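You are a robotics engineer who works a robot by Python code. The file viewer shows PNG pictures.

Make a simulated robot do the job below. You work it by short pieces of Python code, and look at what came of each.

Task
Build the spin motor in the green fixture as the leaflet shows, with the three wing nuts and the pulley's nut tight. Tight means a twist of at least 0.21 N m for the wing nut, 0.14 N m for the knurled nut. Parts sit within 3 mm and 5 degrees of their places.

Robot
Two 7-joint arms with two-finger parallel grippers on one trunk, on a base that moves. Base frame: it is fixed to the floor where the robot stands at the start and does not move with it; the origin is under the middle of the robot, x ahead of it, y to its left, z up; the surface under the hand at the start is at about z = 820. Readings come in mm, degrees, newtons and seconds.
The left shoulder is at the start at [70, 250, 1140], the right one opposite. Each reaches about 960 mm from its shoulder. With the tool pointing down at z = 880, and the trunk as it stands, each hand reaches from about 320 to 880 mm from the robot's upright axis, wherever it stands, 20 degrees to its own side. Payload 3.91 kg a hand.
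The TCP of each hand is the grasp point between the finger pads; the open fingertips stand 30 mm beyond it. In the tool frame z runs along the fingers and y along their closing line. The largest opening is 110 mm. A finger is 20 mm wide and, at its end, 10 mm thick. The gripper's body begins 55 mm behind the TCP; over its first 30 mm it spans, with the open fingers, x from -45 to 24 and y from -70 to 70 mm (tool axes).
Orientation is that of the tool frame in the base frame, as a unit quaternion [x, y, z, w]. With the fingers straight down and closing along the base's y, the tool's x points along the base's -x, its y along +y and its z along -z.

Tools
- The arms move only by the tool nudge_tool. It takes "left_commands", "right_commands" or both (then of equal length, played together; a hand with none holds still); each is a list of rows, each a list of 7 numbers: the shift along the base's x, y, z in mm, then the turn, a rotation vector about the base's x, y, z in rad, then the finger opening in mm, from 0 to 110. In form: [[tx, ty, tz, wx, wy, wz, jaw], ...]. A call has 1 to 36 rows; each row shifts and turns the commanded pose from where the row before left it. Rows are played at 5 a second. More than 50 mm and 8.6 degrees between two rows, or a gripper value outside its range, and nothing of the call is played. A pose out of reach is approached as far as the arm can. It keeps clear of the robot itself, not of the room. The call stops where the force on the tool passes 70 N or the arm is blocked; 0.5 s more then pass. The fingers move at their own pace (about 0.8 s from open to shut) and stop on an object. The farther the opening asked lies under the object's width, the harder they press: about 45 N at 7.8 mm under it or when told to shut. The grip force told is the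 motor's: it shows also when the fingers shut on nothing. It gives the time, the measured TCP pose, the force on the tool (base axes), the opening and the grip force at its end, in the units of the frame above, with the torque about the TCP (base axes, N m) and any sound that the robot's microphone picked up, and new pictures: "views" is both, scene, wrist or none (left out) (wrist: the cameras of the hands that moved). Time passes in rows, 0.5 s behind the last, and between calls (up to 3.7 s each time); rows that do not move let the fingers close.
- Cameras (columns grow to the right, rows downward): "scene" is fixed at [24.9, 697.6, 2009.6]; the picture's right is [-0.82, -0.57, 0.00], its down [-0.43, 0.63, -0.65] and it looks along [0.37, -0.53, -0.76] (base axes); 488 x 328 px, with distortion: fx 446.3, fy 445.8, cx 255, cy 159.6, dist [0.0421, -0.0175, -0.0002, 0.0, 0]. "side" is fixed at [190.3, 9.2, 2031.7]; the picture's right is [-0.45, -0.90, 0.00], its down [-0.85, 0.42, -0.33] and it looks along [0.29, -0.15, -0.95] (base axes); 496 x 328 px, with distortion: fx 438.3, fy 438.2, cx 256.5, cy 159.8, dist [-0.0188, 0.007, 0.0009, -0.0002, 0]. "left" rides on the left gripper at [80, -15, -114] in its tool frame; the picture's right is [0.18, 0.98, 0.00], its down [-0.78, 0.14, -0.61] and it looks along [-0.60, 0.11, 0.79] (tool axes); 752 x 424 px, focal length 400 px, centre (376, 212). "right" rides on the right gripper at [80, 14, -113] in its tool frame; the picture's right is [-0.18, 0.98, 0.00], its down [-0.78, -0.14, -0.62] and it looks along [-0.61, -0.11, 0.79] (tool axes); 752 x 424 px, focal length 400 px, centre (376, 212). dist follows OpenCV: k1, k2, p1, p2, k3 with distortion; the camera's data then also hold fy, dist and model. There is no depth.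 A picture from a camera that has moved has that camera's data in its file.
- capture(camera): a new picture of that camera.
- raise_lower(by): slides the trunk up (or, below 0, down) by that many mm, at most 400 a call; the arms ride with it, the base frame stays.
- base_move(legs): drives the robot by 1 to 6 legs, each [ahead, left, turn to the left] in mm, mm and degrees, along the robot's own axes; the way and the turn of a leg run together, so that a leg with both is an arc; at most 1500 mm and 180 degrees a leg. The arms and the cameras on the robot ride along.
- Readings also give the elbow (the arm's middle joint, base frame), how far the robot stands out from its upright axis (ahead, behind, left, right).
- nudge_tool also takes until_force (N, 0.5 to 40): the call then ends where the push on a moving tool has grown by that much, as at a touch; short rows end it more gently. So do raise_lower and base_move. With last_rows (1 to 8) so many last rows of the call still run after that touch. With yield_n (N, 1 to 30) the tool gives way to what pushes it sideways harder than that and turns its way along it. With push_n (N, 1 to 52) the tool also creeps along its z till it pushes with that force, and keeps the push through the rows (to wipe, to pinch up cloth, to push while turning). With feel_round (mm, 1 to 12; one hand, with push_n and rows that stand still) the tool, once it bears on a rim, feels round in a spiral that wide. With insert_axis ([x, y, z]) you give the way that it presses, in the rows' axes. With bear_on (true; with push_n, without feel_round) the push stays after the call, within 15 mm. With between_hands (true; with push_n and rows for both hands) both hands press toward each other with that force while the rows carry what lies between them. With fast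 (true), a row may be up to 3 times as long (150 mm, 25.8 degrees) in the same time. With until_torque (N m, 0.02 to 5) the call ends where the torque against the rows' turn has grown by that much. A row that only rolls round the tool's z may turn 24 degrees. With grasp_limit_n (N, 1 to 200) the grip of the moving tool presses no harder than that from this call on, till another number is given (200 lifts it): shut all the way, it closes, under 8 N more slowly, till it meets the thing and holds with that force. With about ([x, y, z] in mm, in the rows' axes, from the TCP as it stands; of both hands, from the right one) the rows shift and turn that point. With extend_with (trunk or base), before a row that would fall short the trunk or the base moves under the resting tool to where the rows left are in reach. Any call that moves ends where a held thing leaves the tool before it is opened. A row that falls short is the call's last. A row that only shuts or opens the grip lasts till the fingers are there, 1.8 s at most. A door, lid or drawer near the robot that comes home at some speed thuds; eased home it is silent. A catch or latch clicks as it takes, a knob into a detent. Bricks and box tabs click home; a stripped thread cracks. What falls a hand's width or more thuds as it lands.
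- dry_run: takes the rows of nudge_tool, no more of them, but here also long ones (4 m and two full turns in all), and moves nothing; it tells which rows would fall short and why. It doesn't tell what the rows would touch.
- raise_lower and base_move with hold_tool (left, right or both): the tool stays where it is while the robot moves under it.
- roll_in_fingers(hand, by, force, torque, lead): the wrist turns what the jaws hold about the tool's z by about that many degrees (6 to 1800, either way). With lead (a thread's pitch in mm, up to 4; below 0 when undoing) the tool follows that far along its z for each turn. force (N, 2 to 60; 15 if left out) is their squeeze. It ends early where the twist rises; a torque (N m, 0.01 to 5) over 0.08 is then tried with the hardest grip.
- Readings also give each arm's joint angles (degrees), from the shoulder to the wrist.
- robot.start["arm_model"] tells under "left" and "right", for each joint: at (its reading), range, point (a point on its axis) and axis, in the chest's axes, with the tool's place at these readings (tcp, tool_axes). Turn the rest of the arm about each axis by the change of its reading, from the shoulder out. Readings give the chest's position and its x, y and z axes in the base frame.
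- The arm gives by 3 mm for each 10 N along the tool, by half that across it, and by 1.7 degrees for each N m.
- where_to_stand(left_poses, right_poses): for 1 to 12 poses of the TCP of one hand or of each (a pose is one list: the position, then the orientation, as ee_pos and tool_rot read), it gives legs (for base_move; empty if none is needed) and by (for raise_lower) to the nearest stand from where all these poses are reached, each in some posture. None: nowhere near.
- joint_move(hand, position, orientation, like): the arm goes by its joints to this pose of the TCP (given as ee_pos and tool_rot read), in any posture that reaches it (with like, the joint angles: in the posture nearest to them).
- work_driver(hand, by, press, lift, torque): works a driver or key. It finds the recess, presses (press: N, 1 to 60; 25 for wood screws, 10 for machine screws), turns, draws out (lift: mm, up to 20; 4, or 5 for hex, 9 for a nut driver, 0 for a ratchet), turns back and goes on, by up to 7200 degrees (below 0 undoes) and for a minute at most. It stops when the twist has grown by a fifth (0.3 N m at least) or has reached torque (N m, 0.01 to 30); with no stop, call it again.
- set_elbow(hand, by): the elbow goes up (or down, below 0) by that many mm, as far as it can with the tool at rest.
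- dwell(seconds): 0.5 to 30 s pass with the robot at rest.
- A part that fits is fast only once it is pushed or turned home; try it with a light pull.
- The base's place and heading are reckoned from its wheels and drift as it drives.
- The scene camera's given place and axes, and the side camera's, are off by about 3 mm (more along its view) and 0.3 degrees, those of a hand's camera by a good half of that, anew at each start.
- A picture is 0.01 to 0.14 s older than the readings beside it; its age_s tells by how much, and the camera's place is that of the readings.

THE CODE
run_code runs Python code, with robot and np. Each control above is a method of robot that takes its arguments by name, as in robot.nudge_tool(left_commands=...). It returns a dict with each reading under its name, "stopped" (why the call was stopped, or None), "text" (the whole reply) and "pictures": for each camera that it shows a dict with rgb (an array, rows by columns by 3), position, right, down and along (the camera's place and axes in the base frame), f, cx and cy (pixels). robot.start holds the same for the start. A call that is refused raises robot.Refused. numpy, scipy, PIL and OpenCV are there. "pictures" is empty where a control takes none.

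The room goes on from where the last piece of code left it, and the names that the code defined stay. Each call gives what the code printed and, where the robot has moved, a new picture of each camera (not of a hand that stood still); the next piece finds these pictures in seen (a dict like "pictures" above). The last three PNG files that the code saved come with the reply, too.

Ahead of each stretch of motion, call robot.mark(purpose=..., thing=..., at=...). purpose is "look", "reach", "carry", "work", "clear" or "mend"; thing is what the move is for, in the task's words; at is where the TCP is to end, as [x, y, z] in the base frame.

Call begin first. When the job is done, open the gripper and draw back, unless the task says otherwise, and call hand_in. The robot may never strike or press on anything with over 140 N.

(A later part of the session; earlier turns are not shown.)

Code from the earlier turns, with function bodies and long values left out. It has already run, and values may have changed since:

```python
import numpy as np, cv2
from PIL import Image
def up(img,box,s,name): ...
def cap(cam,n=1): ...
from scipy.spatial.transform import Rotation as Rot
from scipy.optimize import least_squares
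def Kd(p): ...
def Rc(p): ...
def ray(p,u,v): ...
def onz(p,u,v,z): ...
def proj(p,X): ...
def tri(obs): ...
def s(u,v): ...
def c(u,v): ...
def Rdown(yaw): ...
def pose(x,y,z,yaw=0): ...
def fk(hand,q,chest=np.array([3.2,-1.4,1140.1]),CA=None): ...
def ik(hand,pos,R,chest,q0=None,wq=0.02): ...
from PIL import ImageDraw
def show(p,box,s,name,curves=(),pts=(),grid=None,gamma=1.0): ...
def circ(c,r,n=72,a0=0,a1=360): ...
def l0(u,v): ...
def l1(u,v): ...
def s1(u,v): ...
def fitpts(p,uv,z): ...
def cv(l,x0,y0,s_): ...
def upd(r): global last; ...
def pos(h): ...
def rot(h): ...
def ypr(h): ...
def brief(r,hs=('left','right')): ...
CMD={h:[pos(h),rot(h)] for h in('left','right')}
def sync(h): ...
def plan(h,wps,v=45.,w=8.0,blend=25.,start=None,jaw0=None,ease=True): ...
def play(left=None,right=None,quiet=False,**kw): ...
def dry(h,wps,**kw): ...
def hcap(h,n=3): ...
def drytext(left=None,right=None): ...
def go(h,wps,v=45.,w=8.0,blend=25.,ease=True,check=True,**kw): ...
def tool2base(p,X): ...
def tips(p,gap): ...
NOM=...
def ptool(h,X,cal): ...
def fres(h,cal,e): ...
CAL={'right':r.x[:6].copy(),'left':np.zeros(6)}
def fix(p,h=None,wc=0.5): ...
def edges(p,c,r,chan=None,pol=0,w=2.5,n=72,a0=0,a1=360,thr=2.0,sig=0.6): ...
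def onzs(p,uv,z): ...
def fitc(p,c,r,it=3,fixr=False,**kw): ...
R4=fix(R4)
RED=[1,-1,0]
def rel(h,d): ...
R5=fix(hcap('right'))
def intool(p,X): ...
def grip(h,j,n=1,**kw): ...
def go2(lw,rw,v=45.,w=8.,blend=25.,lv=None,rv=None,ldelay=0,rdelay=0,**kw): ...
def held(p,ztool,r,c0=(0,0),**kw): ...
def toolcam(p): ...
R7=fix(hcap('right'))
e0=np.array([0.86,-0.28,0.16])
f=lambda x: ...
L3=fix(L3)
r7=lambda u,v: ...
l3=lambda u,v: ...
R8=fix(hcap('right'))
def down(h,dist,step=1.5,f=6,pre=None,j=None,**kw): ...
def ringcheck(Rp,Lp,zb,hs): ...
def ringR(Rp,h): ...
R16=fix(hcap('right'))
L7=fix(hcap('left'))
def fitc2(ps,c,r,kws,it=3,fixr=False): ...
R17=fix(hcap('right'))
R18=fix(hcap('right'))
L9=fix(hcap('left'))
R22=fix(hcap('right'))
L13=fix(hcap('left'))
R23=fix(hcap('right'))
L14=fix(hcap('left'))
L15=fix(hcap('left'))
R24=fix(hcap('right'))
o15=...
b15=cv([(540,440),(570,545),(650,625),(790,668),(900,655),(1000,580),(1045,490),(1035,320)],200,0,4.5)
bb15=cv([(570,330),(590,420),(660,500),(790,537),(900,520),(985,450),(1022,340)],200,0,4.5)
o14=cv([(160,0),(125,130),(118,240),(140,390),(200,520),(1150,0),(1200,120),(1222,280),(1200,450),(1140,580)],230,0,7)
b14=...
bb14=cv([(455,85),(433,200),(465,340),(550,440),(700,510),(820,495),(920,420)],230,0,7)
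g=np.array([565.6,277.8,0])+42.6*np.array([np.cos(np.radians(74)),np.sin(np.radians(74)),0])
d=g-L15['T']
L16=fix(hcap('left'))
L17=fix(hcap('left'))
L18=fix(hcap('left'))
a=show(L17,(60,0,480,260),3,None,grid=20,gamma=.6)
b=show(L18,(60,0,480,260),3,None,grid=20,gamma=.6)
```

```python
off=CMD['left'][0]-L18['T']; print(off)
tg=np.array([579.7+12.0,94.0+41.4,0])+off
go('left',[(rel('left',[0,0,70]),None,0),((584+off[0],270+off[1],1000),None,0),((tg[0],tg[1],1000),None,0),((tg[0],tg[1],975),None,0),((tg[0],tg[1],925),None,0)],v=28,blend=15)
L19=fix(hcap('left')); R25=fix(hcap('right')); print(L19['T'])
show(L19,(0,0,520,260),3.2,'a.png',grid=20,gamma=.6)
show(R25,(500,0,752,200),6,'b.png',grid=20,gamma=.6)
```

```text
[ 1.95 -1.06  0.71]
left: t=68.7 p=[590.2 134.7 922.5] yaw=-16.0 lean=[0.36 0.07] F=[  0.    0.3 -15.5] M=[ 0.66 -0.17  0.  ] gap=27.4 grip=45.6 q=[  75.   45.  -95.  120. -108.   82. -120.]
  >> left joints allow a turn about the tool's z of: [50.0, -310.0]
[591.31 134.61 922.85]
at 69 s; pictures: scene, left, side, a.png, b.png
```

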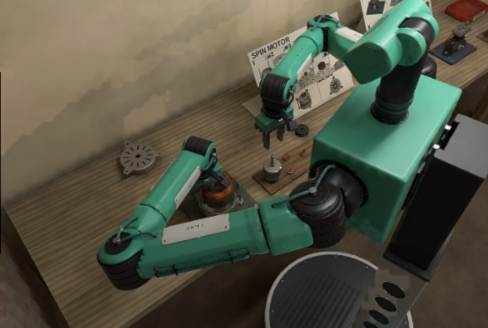

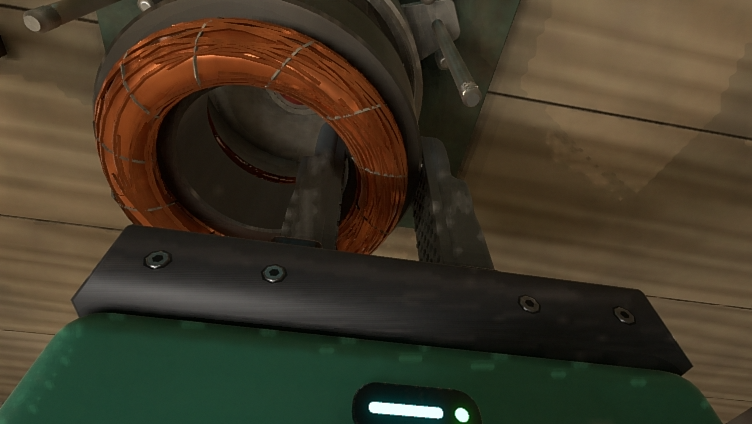

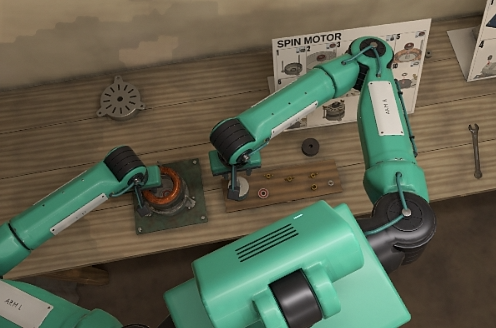

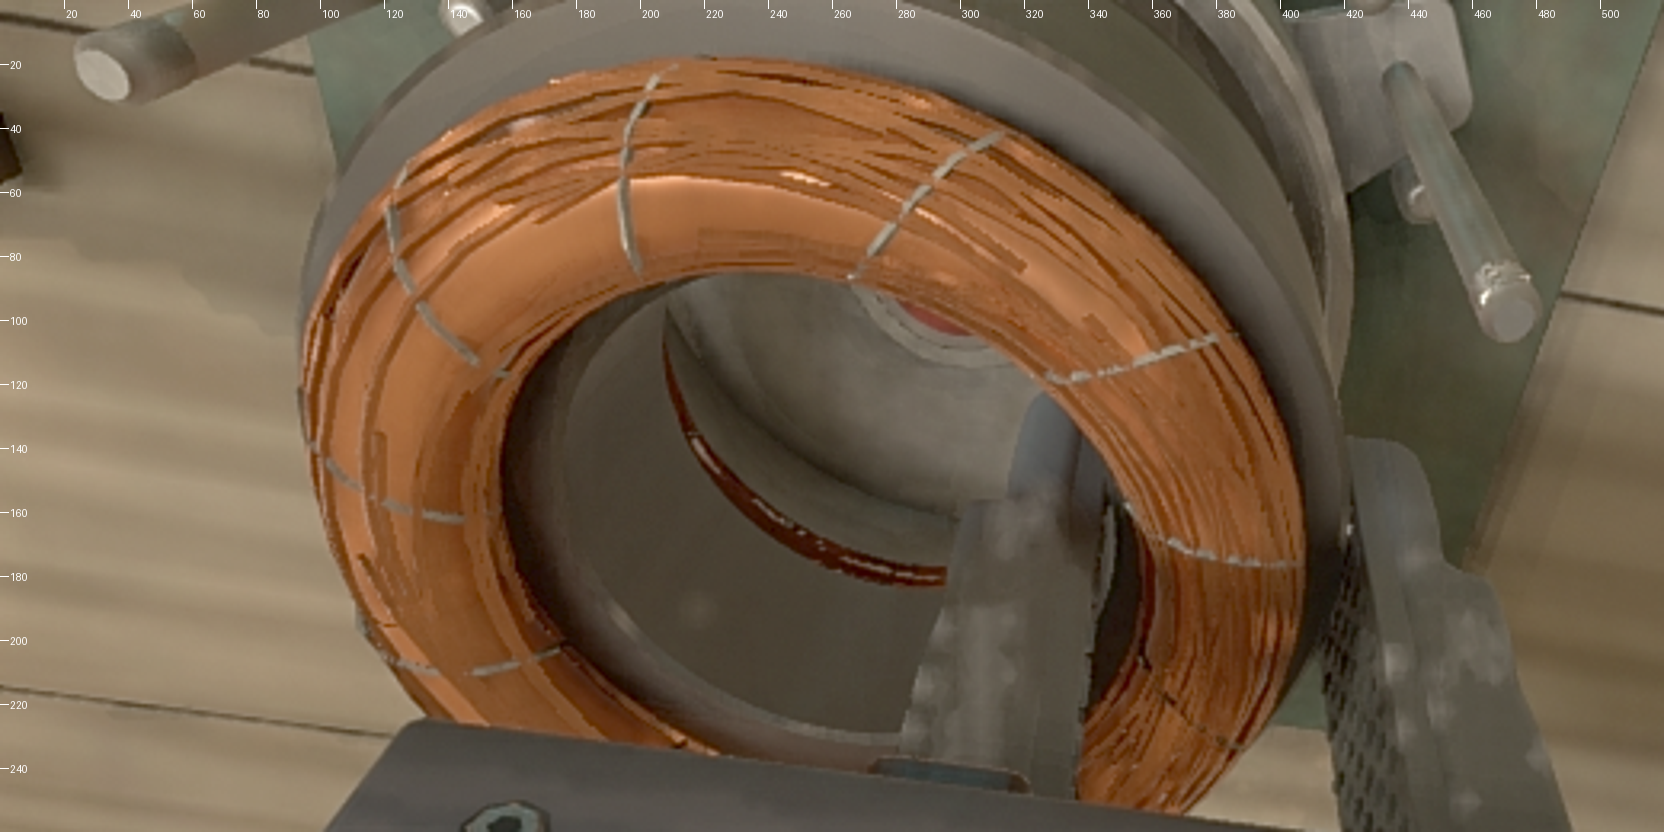

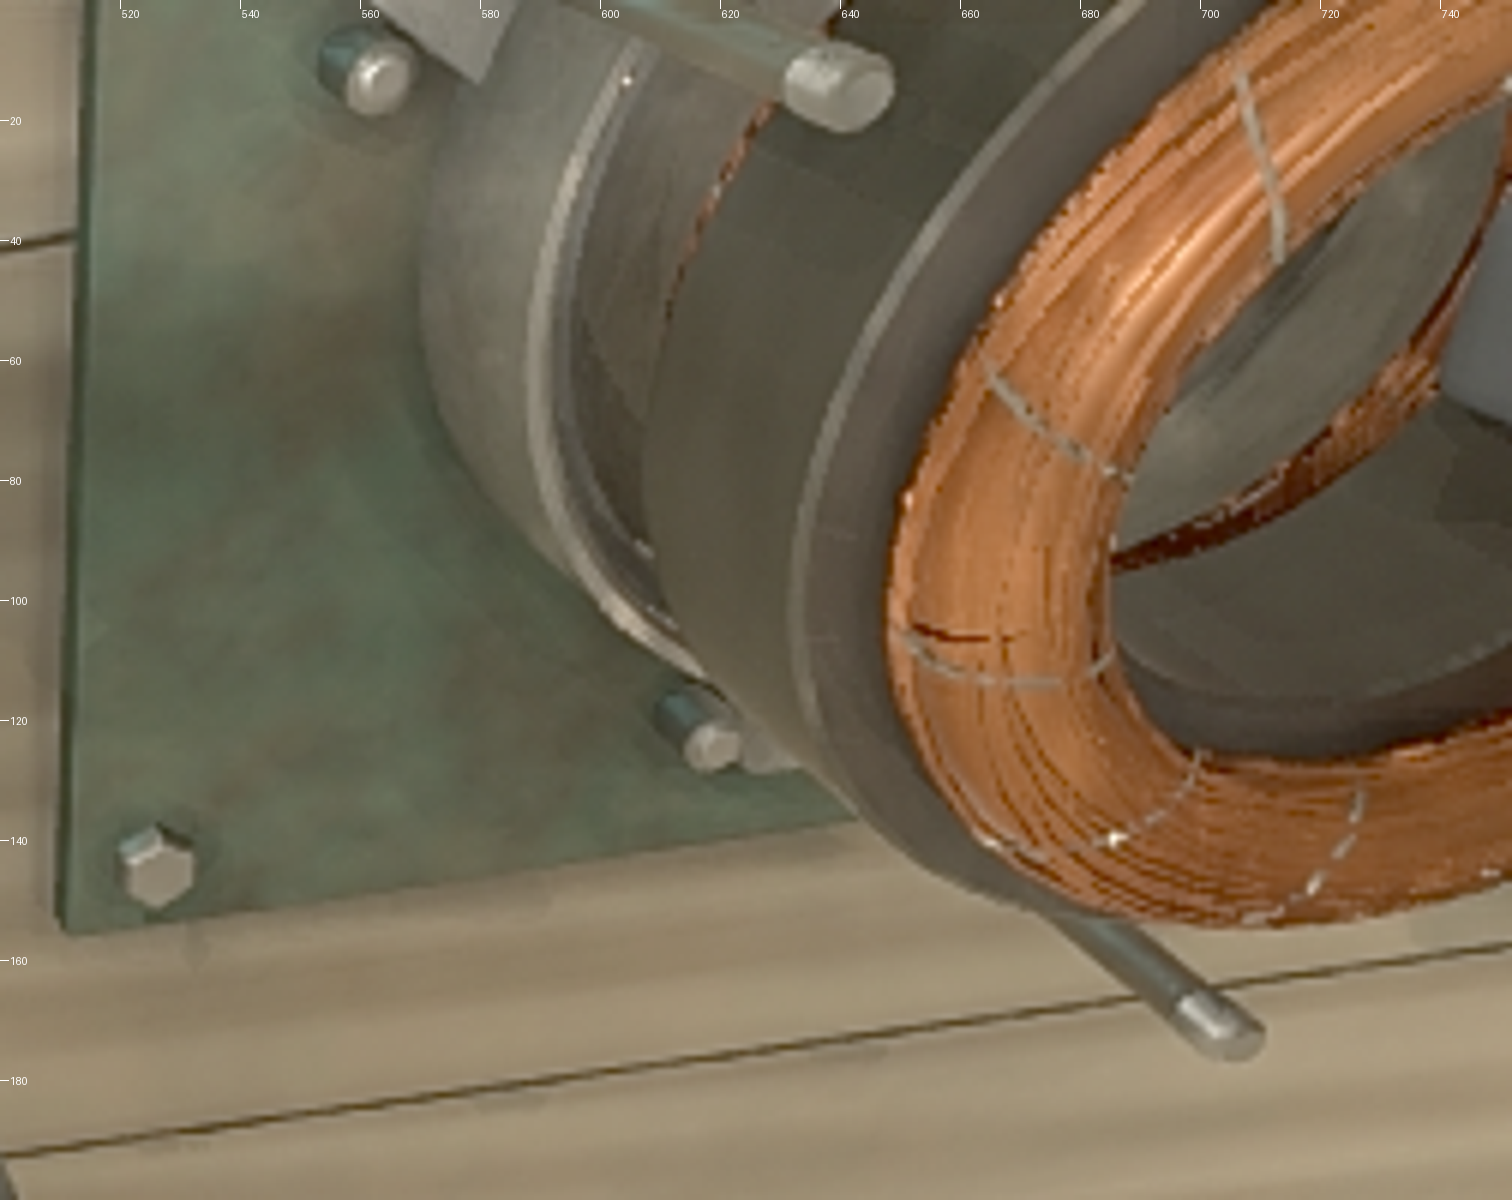

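```python
def stud(a,r=71.5,z=920.5): return np.array([579.7+r*np.cos(np.radians(a)),95+r*np.sin(np.radians(a)),z])
LM={'sF':stud(-16),'sL':stud(104),'sR':stud(224),'bBR':np.array([633,-11,833.]),'bBL':np.array([680,156,833.]),'bFL':np.array([526,201,833.]),'bFR':np.array([479,34,833.])}
def montage(items,name,hw=16,s=7,cols=7,gamma=.7):
    ims=[];orig=[]
    for lab,p,X in items:
        q=proj(p,X)[0] if len(X)==3 else np.array(X); x0=int(round(q[0]))-hw;y0=int(round(q[1]))-hw
        pad=np.pad(p['rgb'],((60,60),(60,60),(0,0)))
        a=pad[y0+60:y0+60+2*hw,x0+60:x0+60+2*hw]; a=(255*(a/255.)**gamma).astype(np.uint8)
        im=Image.fromarray(a).resize((2*hw*s,2*hw*s),Image.BICUBIC); d=ImageDraw.Draw(im)
        c=(q-[x0,y0])*s; d.line([c[0]-4,c[1],c[0]+4,c[1]],fill='red');d.line([c[0],c[1]-4,c[0],c[1]+4],fill='red'); d.text((2,2),lab,fill='yellow')
        ims.append(im);orig.append((x0,y0))
    W=Image.new('RGB',(cols*2*hw*s,int(np.ceil(len(ims)/cols))*2*hw*s))
    for i,im in enumerate(ims): W.paste(im,((i%cols)*2*hw*s,(i//cols)*2*hw*s))
    W.save(name)
    def back(X,Y):
        i=int(Y//(2*hw*s))*cols+int(X//(2*hw*s)); return items[i][0],orig[i][0]+(X%(2*hw*s))/s,orig[i][1]+(Y%(2*hw*s))/s
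    return back
IM=dict(R7=R7,R8=R8,R17=R17,R23=R23,R24=R24,L3=L3,L15=L15,L19=L19,R25=R25)
it=[(f'{i} {k}',IM[i],LM[k]) for i,ks in dict(R7=['sL','sR','bBL'],R8=['sL','sR'],R17=['sL','sR','bBL','bFR'],R23=['sL','sR'],R24=['sF','sR','bBR','bBL'],L3=['sL','sF'],L15=['sL','bBL','bFL','bBR'],L19=['sL','sR'],R25=['sF','sR','bBR']).items() for k in ks]
back=montage(it,'a.png',hw=18,s=7,cols=7)
```

```text
at 69 s; pictures: a.png
```

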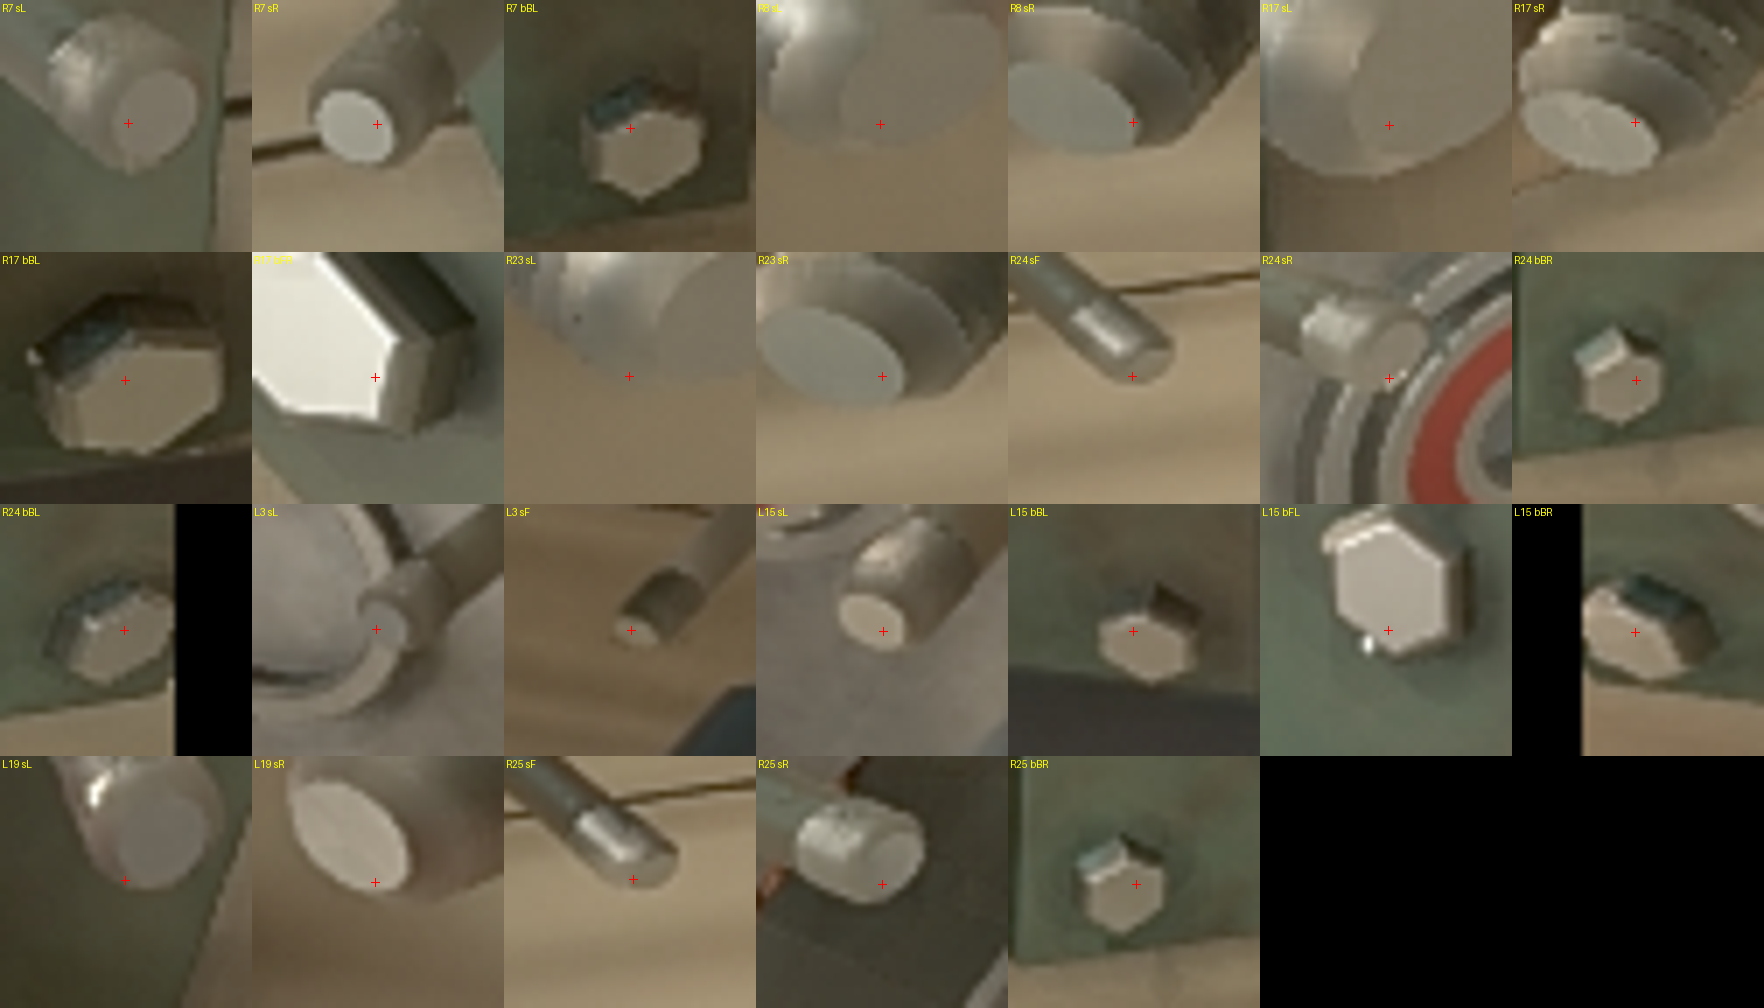

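```python
picks=[(157,112),(357,126),(645,152),(920,74),(1065,104),(1452,66),(1591,131),(141,393),(833,357),(1151,364),(1403,346),(1621,388),(119,636),(384,630),(637,633),(872,621),(1148,648),(1390,586),(1633,638),(161,834),(352,836),(660,869),(896,857),(1122,898)]
OBS=[]
for X,Y in picks:
    lab,u,v=back(X,Y); i,k=lab.split(); OBS.append((i,k,u,v))
# ring / bearing centres
def cen(p,c,r,**kw): a=fitc(p,c,r,**kw); return proj(p,a[0])[0]
for i in('R7','L3'): OBS.append((i,'ring',*cen(IM[i],[579.7,95,833.3],19.5,pol=-1,w=3)))
for i in('R8','R17','R23'): OBS.append((i,'ring',*cen(IM[i],[579.7,95,833.3],19.5,pol=-1,w=4,fixr=True,a0=105,a1=225)))
for i in('R24','L15'): OBS.append((i,'brg',*cen(IM[i],[579.7,94,837.3],12.52,chan=RED,pol=-1,w=5)))
def camof(p,d,dcal):
    """camera with tool pose shifted by d (6) and mount changed by dcal (6)"""
    h=p['hand']; t,Rm=NOM[h]; cal=CAL[h]+dcal; Rt=Rot.from_rotvec(d[3:])*p['RT']; T=p['T']+d[:3]
    q=dict(p); q['position']=T+Rt.apply(t+cal[:3]); q['right'],q['down'],q['along']=Rot.from_rotvec(cal[3:6]).as_matrix()@Rm@Rt.as_matrix().T
    q['T']=T;q['RT']=Rt; return q
def pp(q,X):
    Y=np.array([q['right'],q['down'],q['along']])@(X-q['position']); return np.array([376+399.6*Y[0]/Y[2],212+399.6*Y[1]/Y[2]])
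names=list(IM); free=['bBR','bBL','bFL']
def lms(x):
    cx,cy,zr,rs,a0,zs=x[:6]; D={'ring':np.array([cx,cy,zr]),'brg':np.array([cx,cy,zr+4])}
    for k,a in(('sF',0),('sL',120),('sR',240)): D[k]=np.array([cx+rs*np.cos(np.radians(a0+a)),cy+rs*np.sin(np.radians(a0+a)),zs])
    for j,k in enumerate(free): D[k]=x[6+3*j:9+3*j]
    return D
def res(x):
    D=lms(x); dc={'right':x[15:21],'left':x[21:27]}; ds=x[27:].reshape(-1,6)
    cams={n:camof(IM[n],ds[j],dc[IM[n]['hand']]) for j,n in enumerate(names)}
    r=[(pp(cams[i],D[k])-[u,v])/(0.4 if k[0]=='s' or k in('ring','brg') else .7) for i,k,u,v in OBS]
    r+=[ds[:,:3].ravel()/0.7,ds[:,3:].ravel()/0.002]
    for h in dc: r+=[fres(h,CAL[h]+dc[h],e0)/0.5,(CAL[h]+dc[h])[3:]/0.003]
    return np.concatenate(r)
x0=np.r_[579.7,95,833.3,71.5,-16,920.5,np.ravel([LM[k] for k in free]),np.zeros(12+6*len(names))]
s_=least_squares(res,x0,loss='soft_l1',x_scale=np.r_[np.ones(15),np.tile([1,1,1,.002,.002,.002],2+len(names))]); x=s_.x
print(x[:6],x[6:15]); print('dcal',x[15:18],np.degrees(x[18:21]),x[21:24],np.degrees(x[24:27]))
for j,n in enumerate(names): print(n,x[27+6*j:30+6*j],np.degrees(x[30+6*j:33+6*j]))
print(np.round(s_.fun[:2*len(OBS)],1))
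BA=x.copy(); MAP=lms(x)
```

```text
[578.42  95.8  836.22  71.92 -15.9  921.56] [635.31 -13.05 830.91 683.47 156.74 831.21 523.32 202.17 831.26]
dcal [-0.08 -0.03  0.  ] [-0.02  0.   -0.07] [ 0.12 -0.26 -0.03] [ 0.05 -0.06 -0.06]
R7 [-0.84  0.3  -0.94] [0.01 0.03 0.03]
R8 [0.27 0.64 0.24] [-0.02  0.01  0.02]
R17 [-0.46  0.1   0.07] [ 0.03 -0.05 -0.01]
R23 [ 0.15 -0.51 -0.03] [-0.   -0.05 -0.02]
R24 [ 0.53 -0.24  0.06] [ 0.02 -0.02 -0.01]
L3 [-1.12 -0.14  0.3 ] [-0.03 -0.02 -0.01]
L15 [ 0.08  0.22 -0.43] [ 0.05 -0.01  0.06]
L19 [ 0.56 -0.24  0.65] [ 0.02  0.   -0.11]
R25 [ 0.2  -0.06 -0.16] [-0.01  0.05 -0.13]
[-0.2 -0.3  0.1  0.4 -0.5  0.9  0.1 -0.1  0.1  0.1  0.   0.1 -0.1 -0.3  0.5 -0.5 -0.  -0.2  0.1 -0.3 -0.2  0.5 -0.4 -0.1  0.1  0.3 -0.3 -1.3 -0.3
  1.  -0.2 -0.1 -0.3 -0.8  0.   0.   0.   0.7 -0.   0.5 -0.  -0.3 -0.7  0.1  0.5  0.1  0.2 -0.5  0.4 -1.2  0.6  0.1 -0.1  0.  -0.1  0.5 -0.1  0.4
  0.3 -0.2  0.6  0. ]
at 69 s; pictures: none, as the robot has not moved
```

```python
IM.update(R4=R4,R5=R5,R22=R22,L13=L13,R16=R16,L7=L7,R18=R18,L9=L9)
CO=[] # circle observations: image, name, uv
def addc(i,k,c,r,**kw):
    p=IM[i]; a=fitc(p,c,r,**kw); kw.pop('fixr',None); kw['w']=1.5; kw['n']=24
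    CO.append((i,k,edges(p,a[0],a[1],**kw))); return a
R_=dict(chan=RED,pol=-1,w=5)
for i in('R4','R5','R24'): print(i,addc(i,'A',[462.6,-146.6,835],12.5,**R_))
for i in('R4','R5'): print(i,addc(i,'B0',[429,-218,835],12.5,**R_))
for i in('R22','R24','L15'): print(i,addc(i,'B',[579.7,94,837.3],12.5,**R_))
print(addc('L13','B',[579.7,94,837.3],12.5,a0=100,a1=340,**R_))
for i in('R7','R8','R16','R17','R18'): print(i,addc(i,'H',IM[i]['T']+[0,0,-25.5],12.5,**R_))
for i in('L7','L9'): print(i,addc(i,'H'+{'L7':'R16','L9':'R18'}[i],[579,95,842],12.5,a0=130,a1=330,**R_))
for i in('R7','L3'): print(i,addc(i,'ring',[579.7,95,833.3],19.5,pol=-1,w=3))
for i in('R8','R16','R17','R18','R22','R23'): print(i,addc(i,'ring',[579.7,95,833.3],19.5,pol=-1,w=4,a0=105,a1=225,fixr=True))
for i in('L7','L9','L13'): print(i,addc(i,'ring',onz(IM[i],115.5,74.5,833.3),19.5,pol=-1,w=3,a0=95,a1=215,fixr=True))
names=list(IM); OB2=[o for o in OBS if o[1] not in('ring','brg')]
def cres(q,uv,c,r):
    A=np.array([q['right'],q['down'],q['along']]); w=np.c_[(uv-[376,212])/399.6,np.ones(len(uv))]@A; o=q['position']
    X=o+w*((c[2]-o[2])/w[:,2])[:,None]; return (np.linalg.norm(X[:,:2]-c[:2],axis=1)-r)*399.6/np.linalg.norm(c-o)
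def res2(x):
    D=lms(x); dc={'right':x[15:21],'left':x[21:27]}; rr,rg=x[27:29]; A,B0,B,H=x[29:41].reshape(4,3); B0=np.r_[B0[:2],A[2]]; ds=x[41:].reshape(-1,6)
    cams={n:camof(IM[n],ds[j],dc[IM[n]['hand']]) for j,n in enumerate(names)}
    r=[(pp(cams[i],D[k])-[u,v])/(0.4 if k[0]=='s' else .7) for i,k,u,v in OB2]
    for i,k,uv in CO:
        if k[0]=='H': q=cams[k[1:] or i]; c=q['T']+q['RT'].apply(H)
        else: c={'A':A,'B0':B0,'B':B,'ring':D['ring']}[k]
        r.append(cres(cams[i],uv,c,rg if k=='ring' else rr)/0.4)
    r+=[ds[:,:3].ravel()/0.7,ds[:,3:].ravel()/0.002,[x[34]-835]]
    for h in dc: r+=[fres(h,CAL[h]+dc[h],e0)/0.5,(CAL[h]+dc[h])[3:]/0.003]
    return np.concatenate(r)
x0=np.r_[BA[:27],12.5,19.5,462.6,-146.6,835,429,-218,835,579,95,838,0,0,25.5,np.zeros(6*len(names))]
s_=least_squares(res2,x0,loss='soft_l1',x_scale=np.r_[np.ones(15),np.tile([1,1,1,.002,.002,.002],2),np.ones(14),np.tile([1,1,1,.002,.002,.002],len(names))],max_nfev=30); x=s_.x
print('shell',x[:6],'r',x[27:29],'\nA,B0,B,H',x[29:41].reshape(4,3)); print('dcal',x[15:18],np.degrees(x[18:21]),x[21:24],np.degrees(x[24:27]),s_.cost)
cov=np.linalg.inv(s_.jac.T@s_.jac); print('sd',np.sqrt(np.diag(cov))[[0,1,2,3,5,27,28,31,38,39,40]])
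for j,n in enumerate(names): print(n,x[41+6*j:44+6*j],np.degrees(x[44+6*j:47+6*j]))
BA2=x.copy()
```

```text
R4 (array([ 462.62, -146.58,  835.  ]), 12.51, 0.1, 72)
R5 (array([ 463.7 , -147.11,  835.  ]), 12.55, 0.08, 72)
R24 (array([ 460.51, -149.41,  835.  ]), 12.31, 0.13, 72)
R4 (array([ 428.62, -217.92,  835.  ]), 12.52, 0.1, 72)
R5 (array([ 429.64, -218.43,  835.  ]), 12.52, 0.07, 72)
R22 (array([580.17,  94.62, 837.3 ]), 12.52, 0.09, 72)
R24 (array([578.93,  97.22, 837.3 ]), 12.45, 0.13, 72)
L15 (array([579.57,  92.24, 837.3 ]), 12.42, 0.12, 72)
(array([579.52,  93.83, 837.3 ]), 12.22, 0.22, 68)
R7 (array([578.6 ,  93.8 , 929.07]), 12.49, 0.09, 72)
R8 (array([577.42,  94.55, 848.5 ]), 12.51, 0.09, 72)
R16 (array([579.87,  94.83, 842.04]), 12.51, 0.09, 72)
R17 (array([581.09,  94.33, 841.86]), 12.51, 0.08, 72)
R18 (array([578.51,  95.7 , 841.91]), 12.51, 0.09, 72)
L7 (array([580.49,  93.66, 842.  ]), 12.27, 0.24, 66)
L9 (array([578.29,  94.33, 842.  ]), 12.3, 0.17, 65)
R7 (array([580.72,  94.65, 833.3 ]), 19.53, 0.18, 72)
L3 (array([580.11,  93.72, 833.3 ]), 19.38, 0.36, 72)
R8 (array([579.42,  94.59, 833.3 ]), 19.5, 0.14, 71)
R16 (array([579.3 ,  94.72, 833.3 ]), 19.5, 0.1, 72)
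R17 (array([579.93,  94.77, 833.3 ]), 19.5, 0.16, 71)
R18 (array([579.34,  95.74, 833.3 ]), 19.5, 0.11, 72)
R22 (array([579.71,  94.89, 833.3 ]), 19.5, 0.1, 72)
R23 (array([579.54,  95.68, 833.3 ]), 19.5, 0.11, 72)
L7 (array([580.39,  93.53, 833.3 ]), 19.5, 0.24, 72)
L9 (array([579.75,  94.46, 833.3 ]), 19.5, 0.31, 72)
L13 (array([579.62,  94.05, 833.3 ]), 19.5, 0.25, 72)
shell [578.42  95.83 836.26  71.9  -15.92 921.61] r [12.23 19.2 ] 
A,B0,B,H [[ 460.78 -147.95  838.7 ]
 [ 427.44 -217.56  835.  ]
 [ 578.54   95.7   840.38]
 [   1.82    0.13   22.37]]
dcal [-0.15  0.09  0.04] [-0.03  0.05 -0.07] [ 0.17 -0.09 -0.13] [ 0.04 -0.01 -0.06] 104.25907270789193
sd [0.31 0.25 0.49 0.16 0.38 0.03 0.05 0.88 0.27 0.09 0.47]
R7 [-0.85  0.31 -0.97] [0.11 0.09 0.04]
R8 [0.2  0.66 0.31] [-0.01  0.03  0.01]
R17 [-0.52  0.09  0.12] [-0.   -0.03 -0.02]
R23 [ 0.11 -0.53  0.02] [ 0.   -0.05 -0.03]
R24 [ 0.61  0.12 -0.1 ] [ 0.01 -0.06 -0.02]
L3 [-0.97 -0.17  0.22] [ 0.04 -0.05 -0.01]
L15 [ 0.18  0.18 -0.61] [ 0.06 -0.04  0.13]
L19 [ 0.63 -0.24  0.55] [ 0.02  0.   -0.1 ]
R25 [ 0.16  0.05 -0.07] [ 0.01  0.04 -0.11]
R4 [ 0.47 -0.6  -0.87] [-0.02 -0.01 -0.02]
R5 [-0.57  0.08  0.47] [-0.01  0.01  0.02]
R22 [ 0.06  0.25 -0.33] [-0.    0.01 -0.  ]
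L13 [-0.12 -0.    0.25] [-0.04  0.01 -0.01]
R16 [ 0.47  0.4  -0.21] [ 0.01 -0.01 -0.  ]
L7 [-0.48  0.08 -0.02] [ 0.    0.04 -0.04]
R18 [ 0.25 -0.42  0.42] [-0.01 -0.03  0.  ]
L9 [-0.17 -0.34  0.21] [-0.05  0.02 -0.02]
at 69 s; pictures: none, as the robot has not moved
```

```python
x=BA2; MAP=lms(x); AX=x[:2].copy(); TIP=31.2
dc={'right':x[15:21],'left':x[21:27]}
REG={n:camof(IM[n],x[41+6*j:47+6*j],dc[IM[n]['hand']]) for j,n in enumerate(names)}
for h in CAL: CAL[h]=CAL[h]+dc[h]
L19r=REG['L19']; L16=fix(L16); L17=fix(L17); L18=fix(L18)
for z in (868,870,872):
    print(z,fitc(REG['L15'],[565,278,z],55.7*(1074-z)/204,pol=0,w=3,a0=40,a1=290),fitc(L16,[565.3,278,z],55.3*(989-z)/119,pol=0,w=3,a0=150,a1=250),fitc(L16,[565.3,278,z],30.2*(989-z)/119,pol=0,w=3,a0=-80,a1=30))
ob=cv([(298,370),(305,260),(350,155),(420,75),(520,5),(940,10),(1070,75),(1200,180),(1300,310),(1345,420),(1350,520),(1315,640),(1280,690)],0,0,3.2)
q=toolcam(L19)
for zt in (4,6,8):
    c,r,e=fitpts(q,ob,-zt); print(zt,c,r,e,'pad side',c[1]+r)
show(L19r,(0,0,520,260),3.2,'a.png',grid=20,gamma=.6,curves=[[L19r['T']+L19r['RT'].apply([-p_[0],p_[1],-p_[2]]) for p_ in circ(fitpts(q,ob,-6)[0],fitpts(q,ob,-6)[1],120)],circ([*AX,860],60,120)])
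print(L19r['T'],AX)
```

```text
868 (array([566.21, 277.93, 868.  ]), 56.15, 0.31, 51) (array([562.78, 275.88, 868.  ]), 52.11, 0.17, 48) (array([566.3 , 277.77, 868.  ]), 30.32, 0.19, 52)
870 (array([565.38, 278.01, 870.  ]), 55.6, 0.31, 51) (array([564.18, 278.29, 870.  ]), 54.14, 0.17, 45) (array([564.33, 280.06, 870.  ]), 31.51, 0.23, 51)
872 (array([564.59, 278.1 , 872.  ]), 55.08, 0.27, 50) (array([561.46, 277.73, 872.  ]), 51.25, 0.13, 43) (array([565.34, 277.98, 872.  ]), 29.59, 0.3, 54)
4 [ -1.7  -41.88  -4.  ] 54.265994717576966 0.5540490501281234 pad side 12.38793366564773
6 [ -0.38 -42.31  -6.  ] 55.174623660530244 0.5633260385143493 pad side 12.867087169911315
8 [  0.94 -42.74  -8.  ] 56.083252603483416 0.5726030269005786 pad side 13.346240674174915
[591.94 134.37 923.4 ] [578.42  95.83]
at 69 s; pictures: a.png
```

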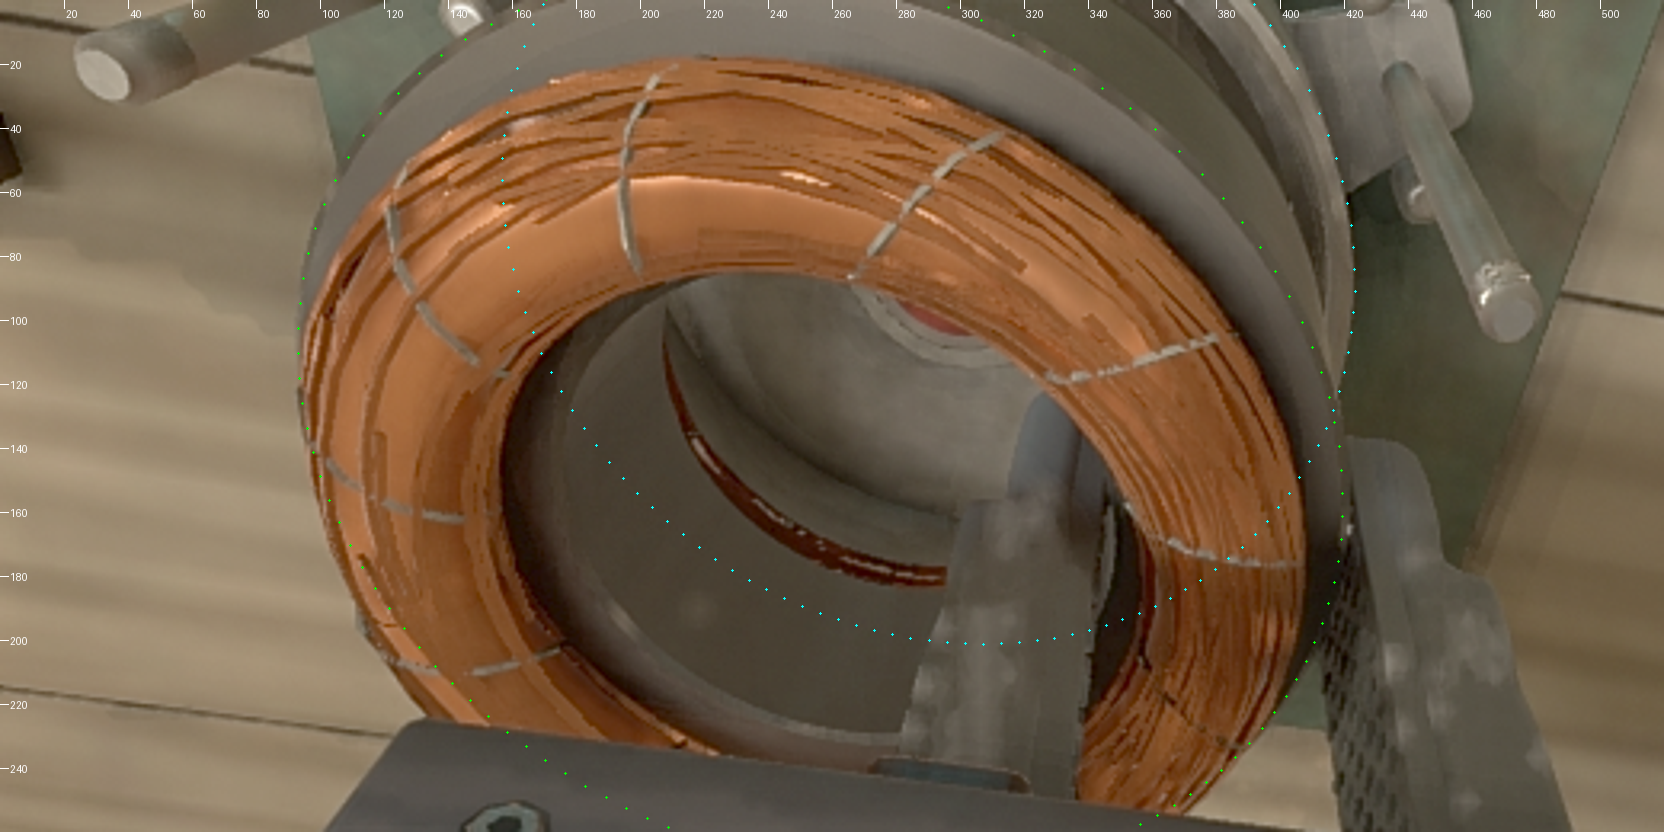

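```python
tp=cv([(1110,0),(1000,120),(900,265),(830,390),(795,520),(788,640),(805,750),(860,820),(920,865),(1030,908)],500,0,6)
for z in (915,916,917): print(fitpts(REG['R25'],tp,z))
print(L19r['T']+L19r['RT'].apply([0,-42.3,6.5]),L19r['T']+L19r['RT'].apply([0,-42.3,44]))
go('left',[(rel('left',[-2.0,2.0,-4]),None,0),(rel('left',[-2.0,2.0,-14]),None,0)],v=8,quiet=True)
down('left',20,step=2,f=10)
L20=fix(hcap('left')); R26=fix(hcap('right')); print(L20['T'])
show(L20,(0,0,520,260),3.2,'a.png',grid=20,gamma=.6)
show(R26,(500,0,752,200),6,'b.png',grid=20,gamma=.6)
```

```text
(array([580.9 ,  93.58, 915.  ]), np.float64(55.88282810450924), np.float64(0.3477224302662681))
(array([580.23,  92.92, 916.  ]), np.float64(55.638591619159975), np.float64(0.34620270574390566))
(array([579.55,  92.26, 917.  ]), np.float64(55.394355133795244), np.float64(0.3446829812216484))
[580.26  93.73 916.8 ] [580.44  93.77 879.3 ]
left: t=72.7 p=[590.  137.8 893.4] yaw=-16.0 lean=[ 0.29 -0.39] F=[  0.1   0.2 -13. ] M=[ 0.61 -0.25 -0.03] gap=27.4 grip=44.6 q=[  72.   45.  -96.  118. -111.   79. -121.]
  >> left joints allow a turn about the tool's z of: [50.0, -310.0] | stopped in row 10 (left hand): the force on the tool changed by as much as was asked; the commanded pose now lies on the row's line, as far along as the tool got
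  STOPPED: stopped in row 10 (left hand): the force on the tool changed by as much as was asked; the commanded pose now lies on the row's line, as far along as the tool got
[589.98 138.11 893.49]
at 73 s; pictures: scene, left, side, a.png, b.png
```

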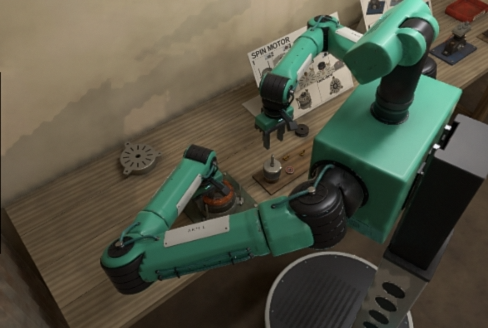

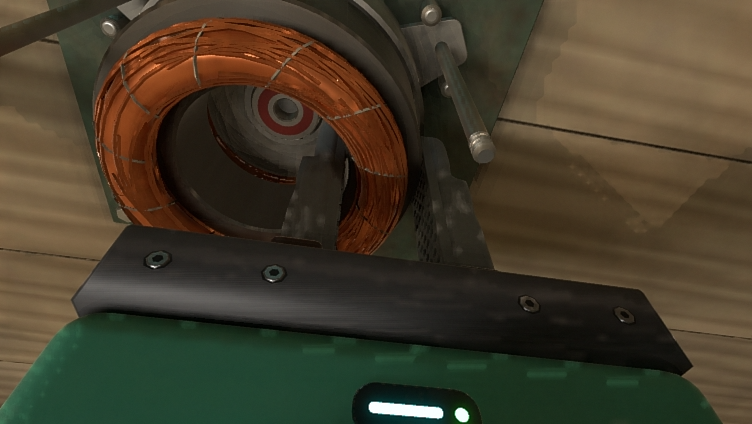

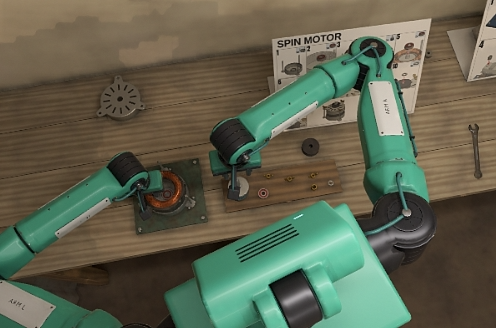

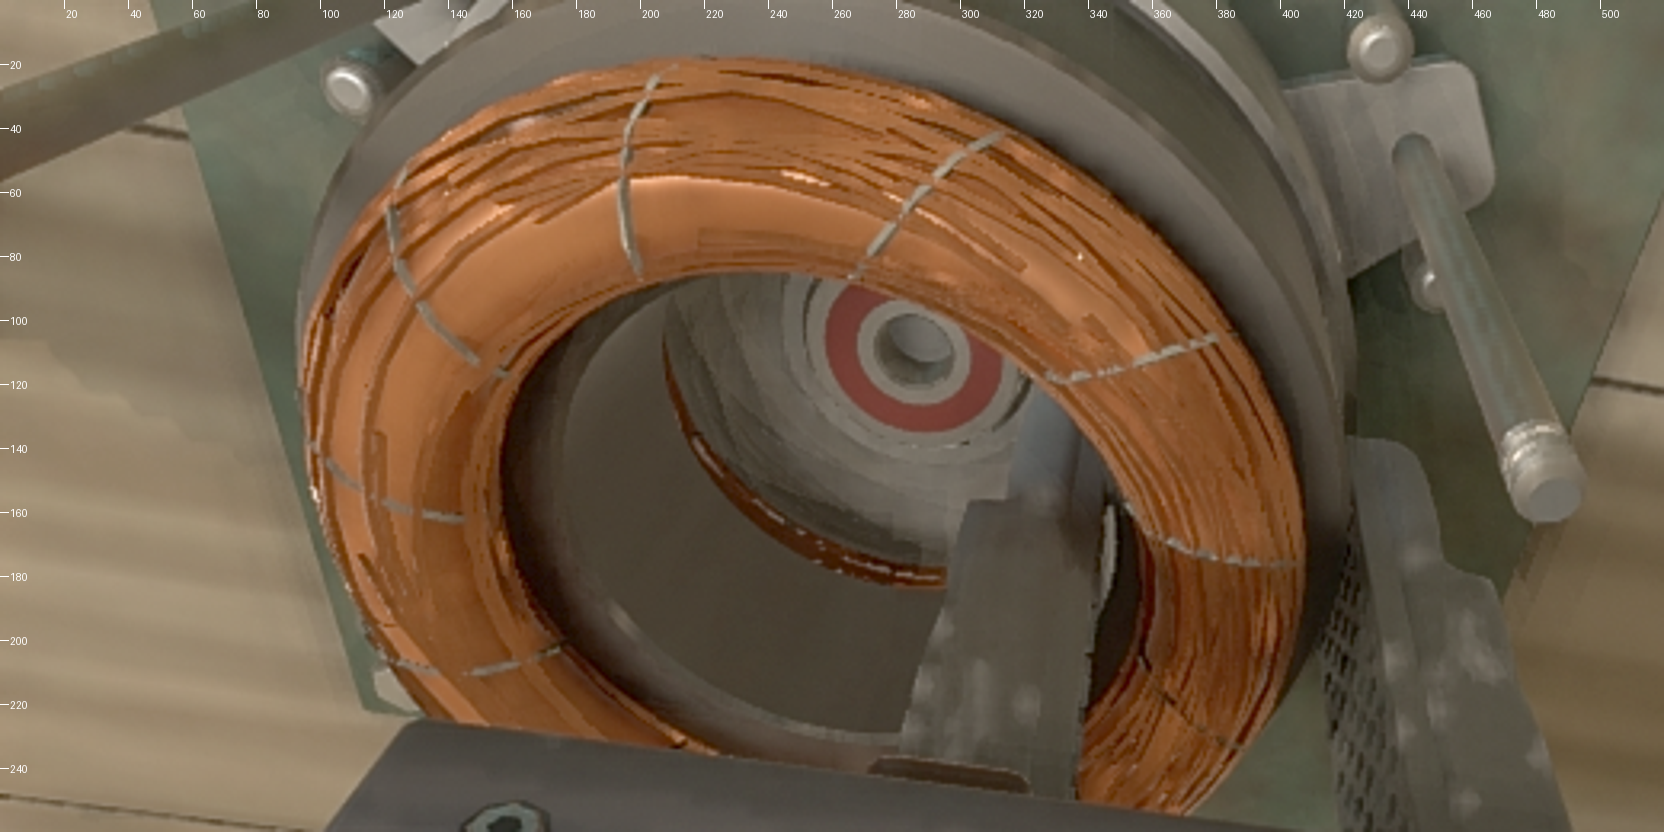

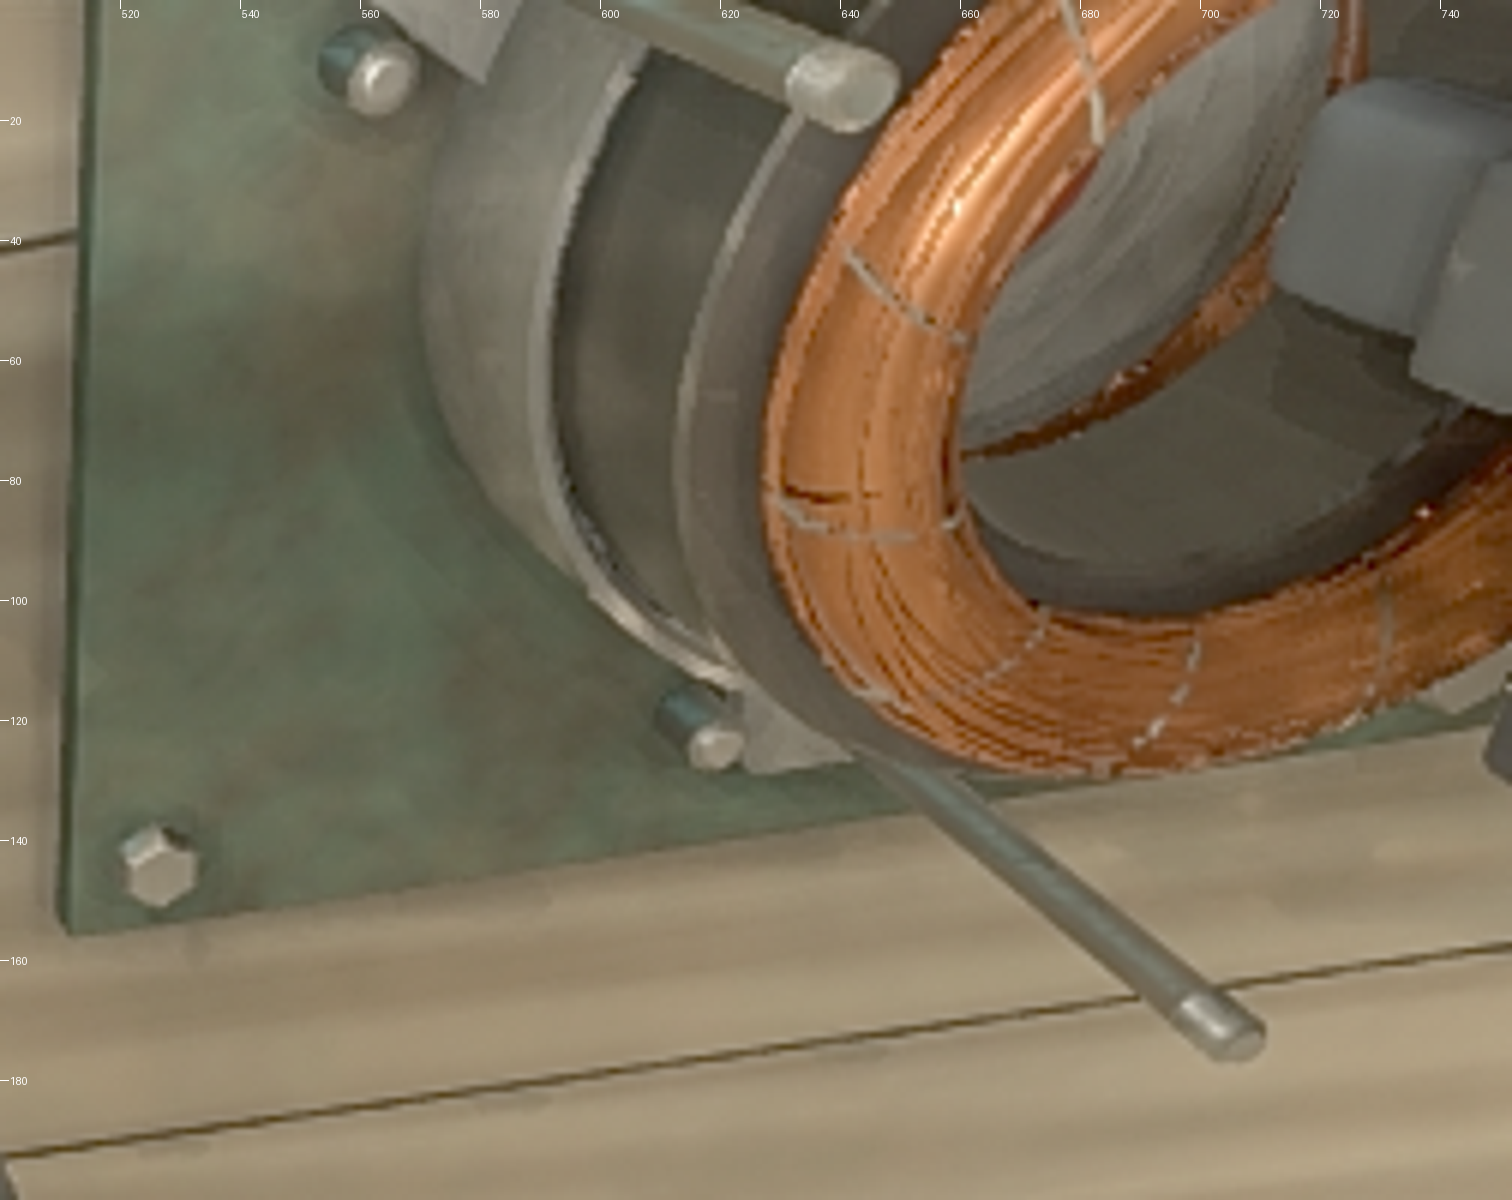

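```python
robot.mark(purpose='work',thing='press the stator home',at=[590,137,893])
r=play(left=[[0,0,-2.5,0,0,0,0]]*3+[[0]*6+[0]]*2)
L21=fix(hcap('left')); R27=fix(hcap('right')); print(L21['T'])
show(R27,(560,0,752,150),8,'b.png',grid=20,gamma=.6,curves=[circ([*AX,860],60,120),circ([*AX,887],55.5,120)])
```

```text
left: t=73.7 p=[589.6 137.3 893.4] yaw=-16.0 lean=[ 0.41 -0.4 ] F=[0.5 1.4 4.4] M=[ 0.84 -0.22  0.09] gap=27.4 grip=45.2 q=[  72.   45.  -96.  118. -111.   79. -121.]
  >> left_mean force: [1.37, 0.11, 4.41] | right_mean force: [-0.01, 0.39, -0.03] | left joints allow a turn about the tool's z of: [50.0, -310.0]
[589.57 137.67 893.47]
at 74 s; pictures: scene, side, b.png
```

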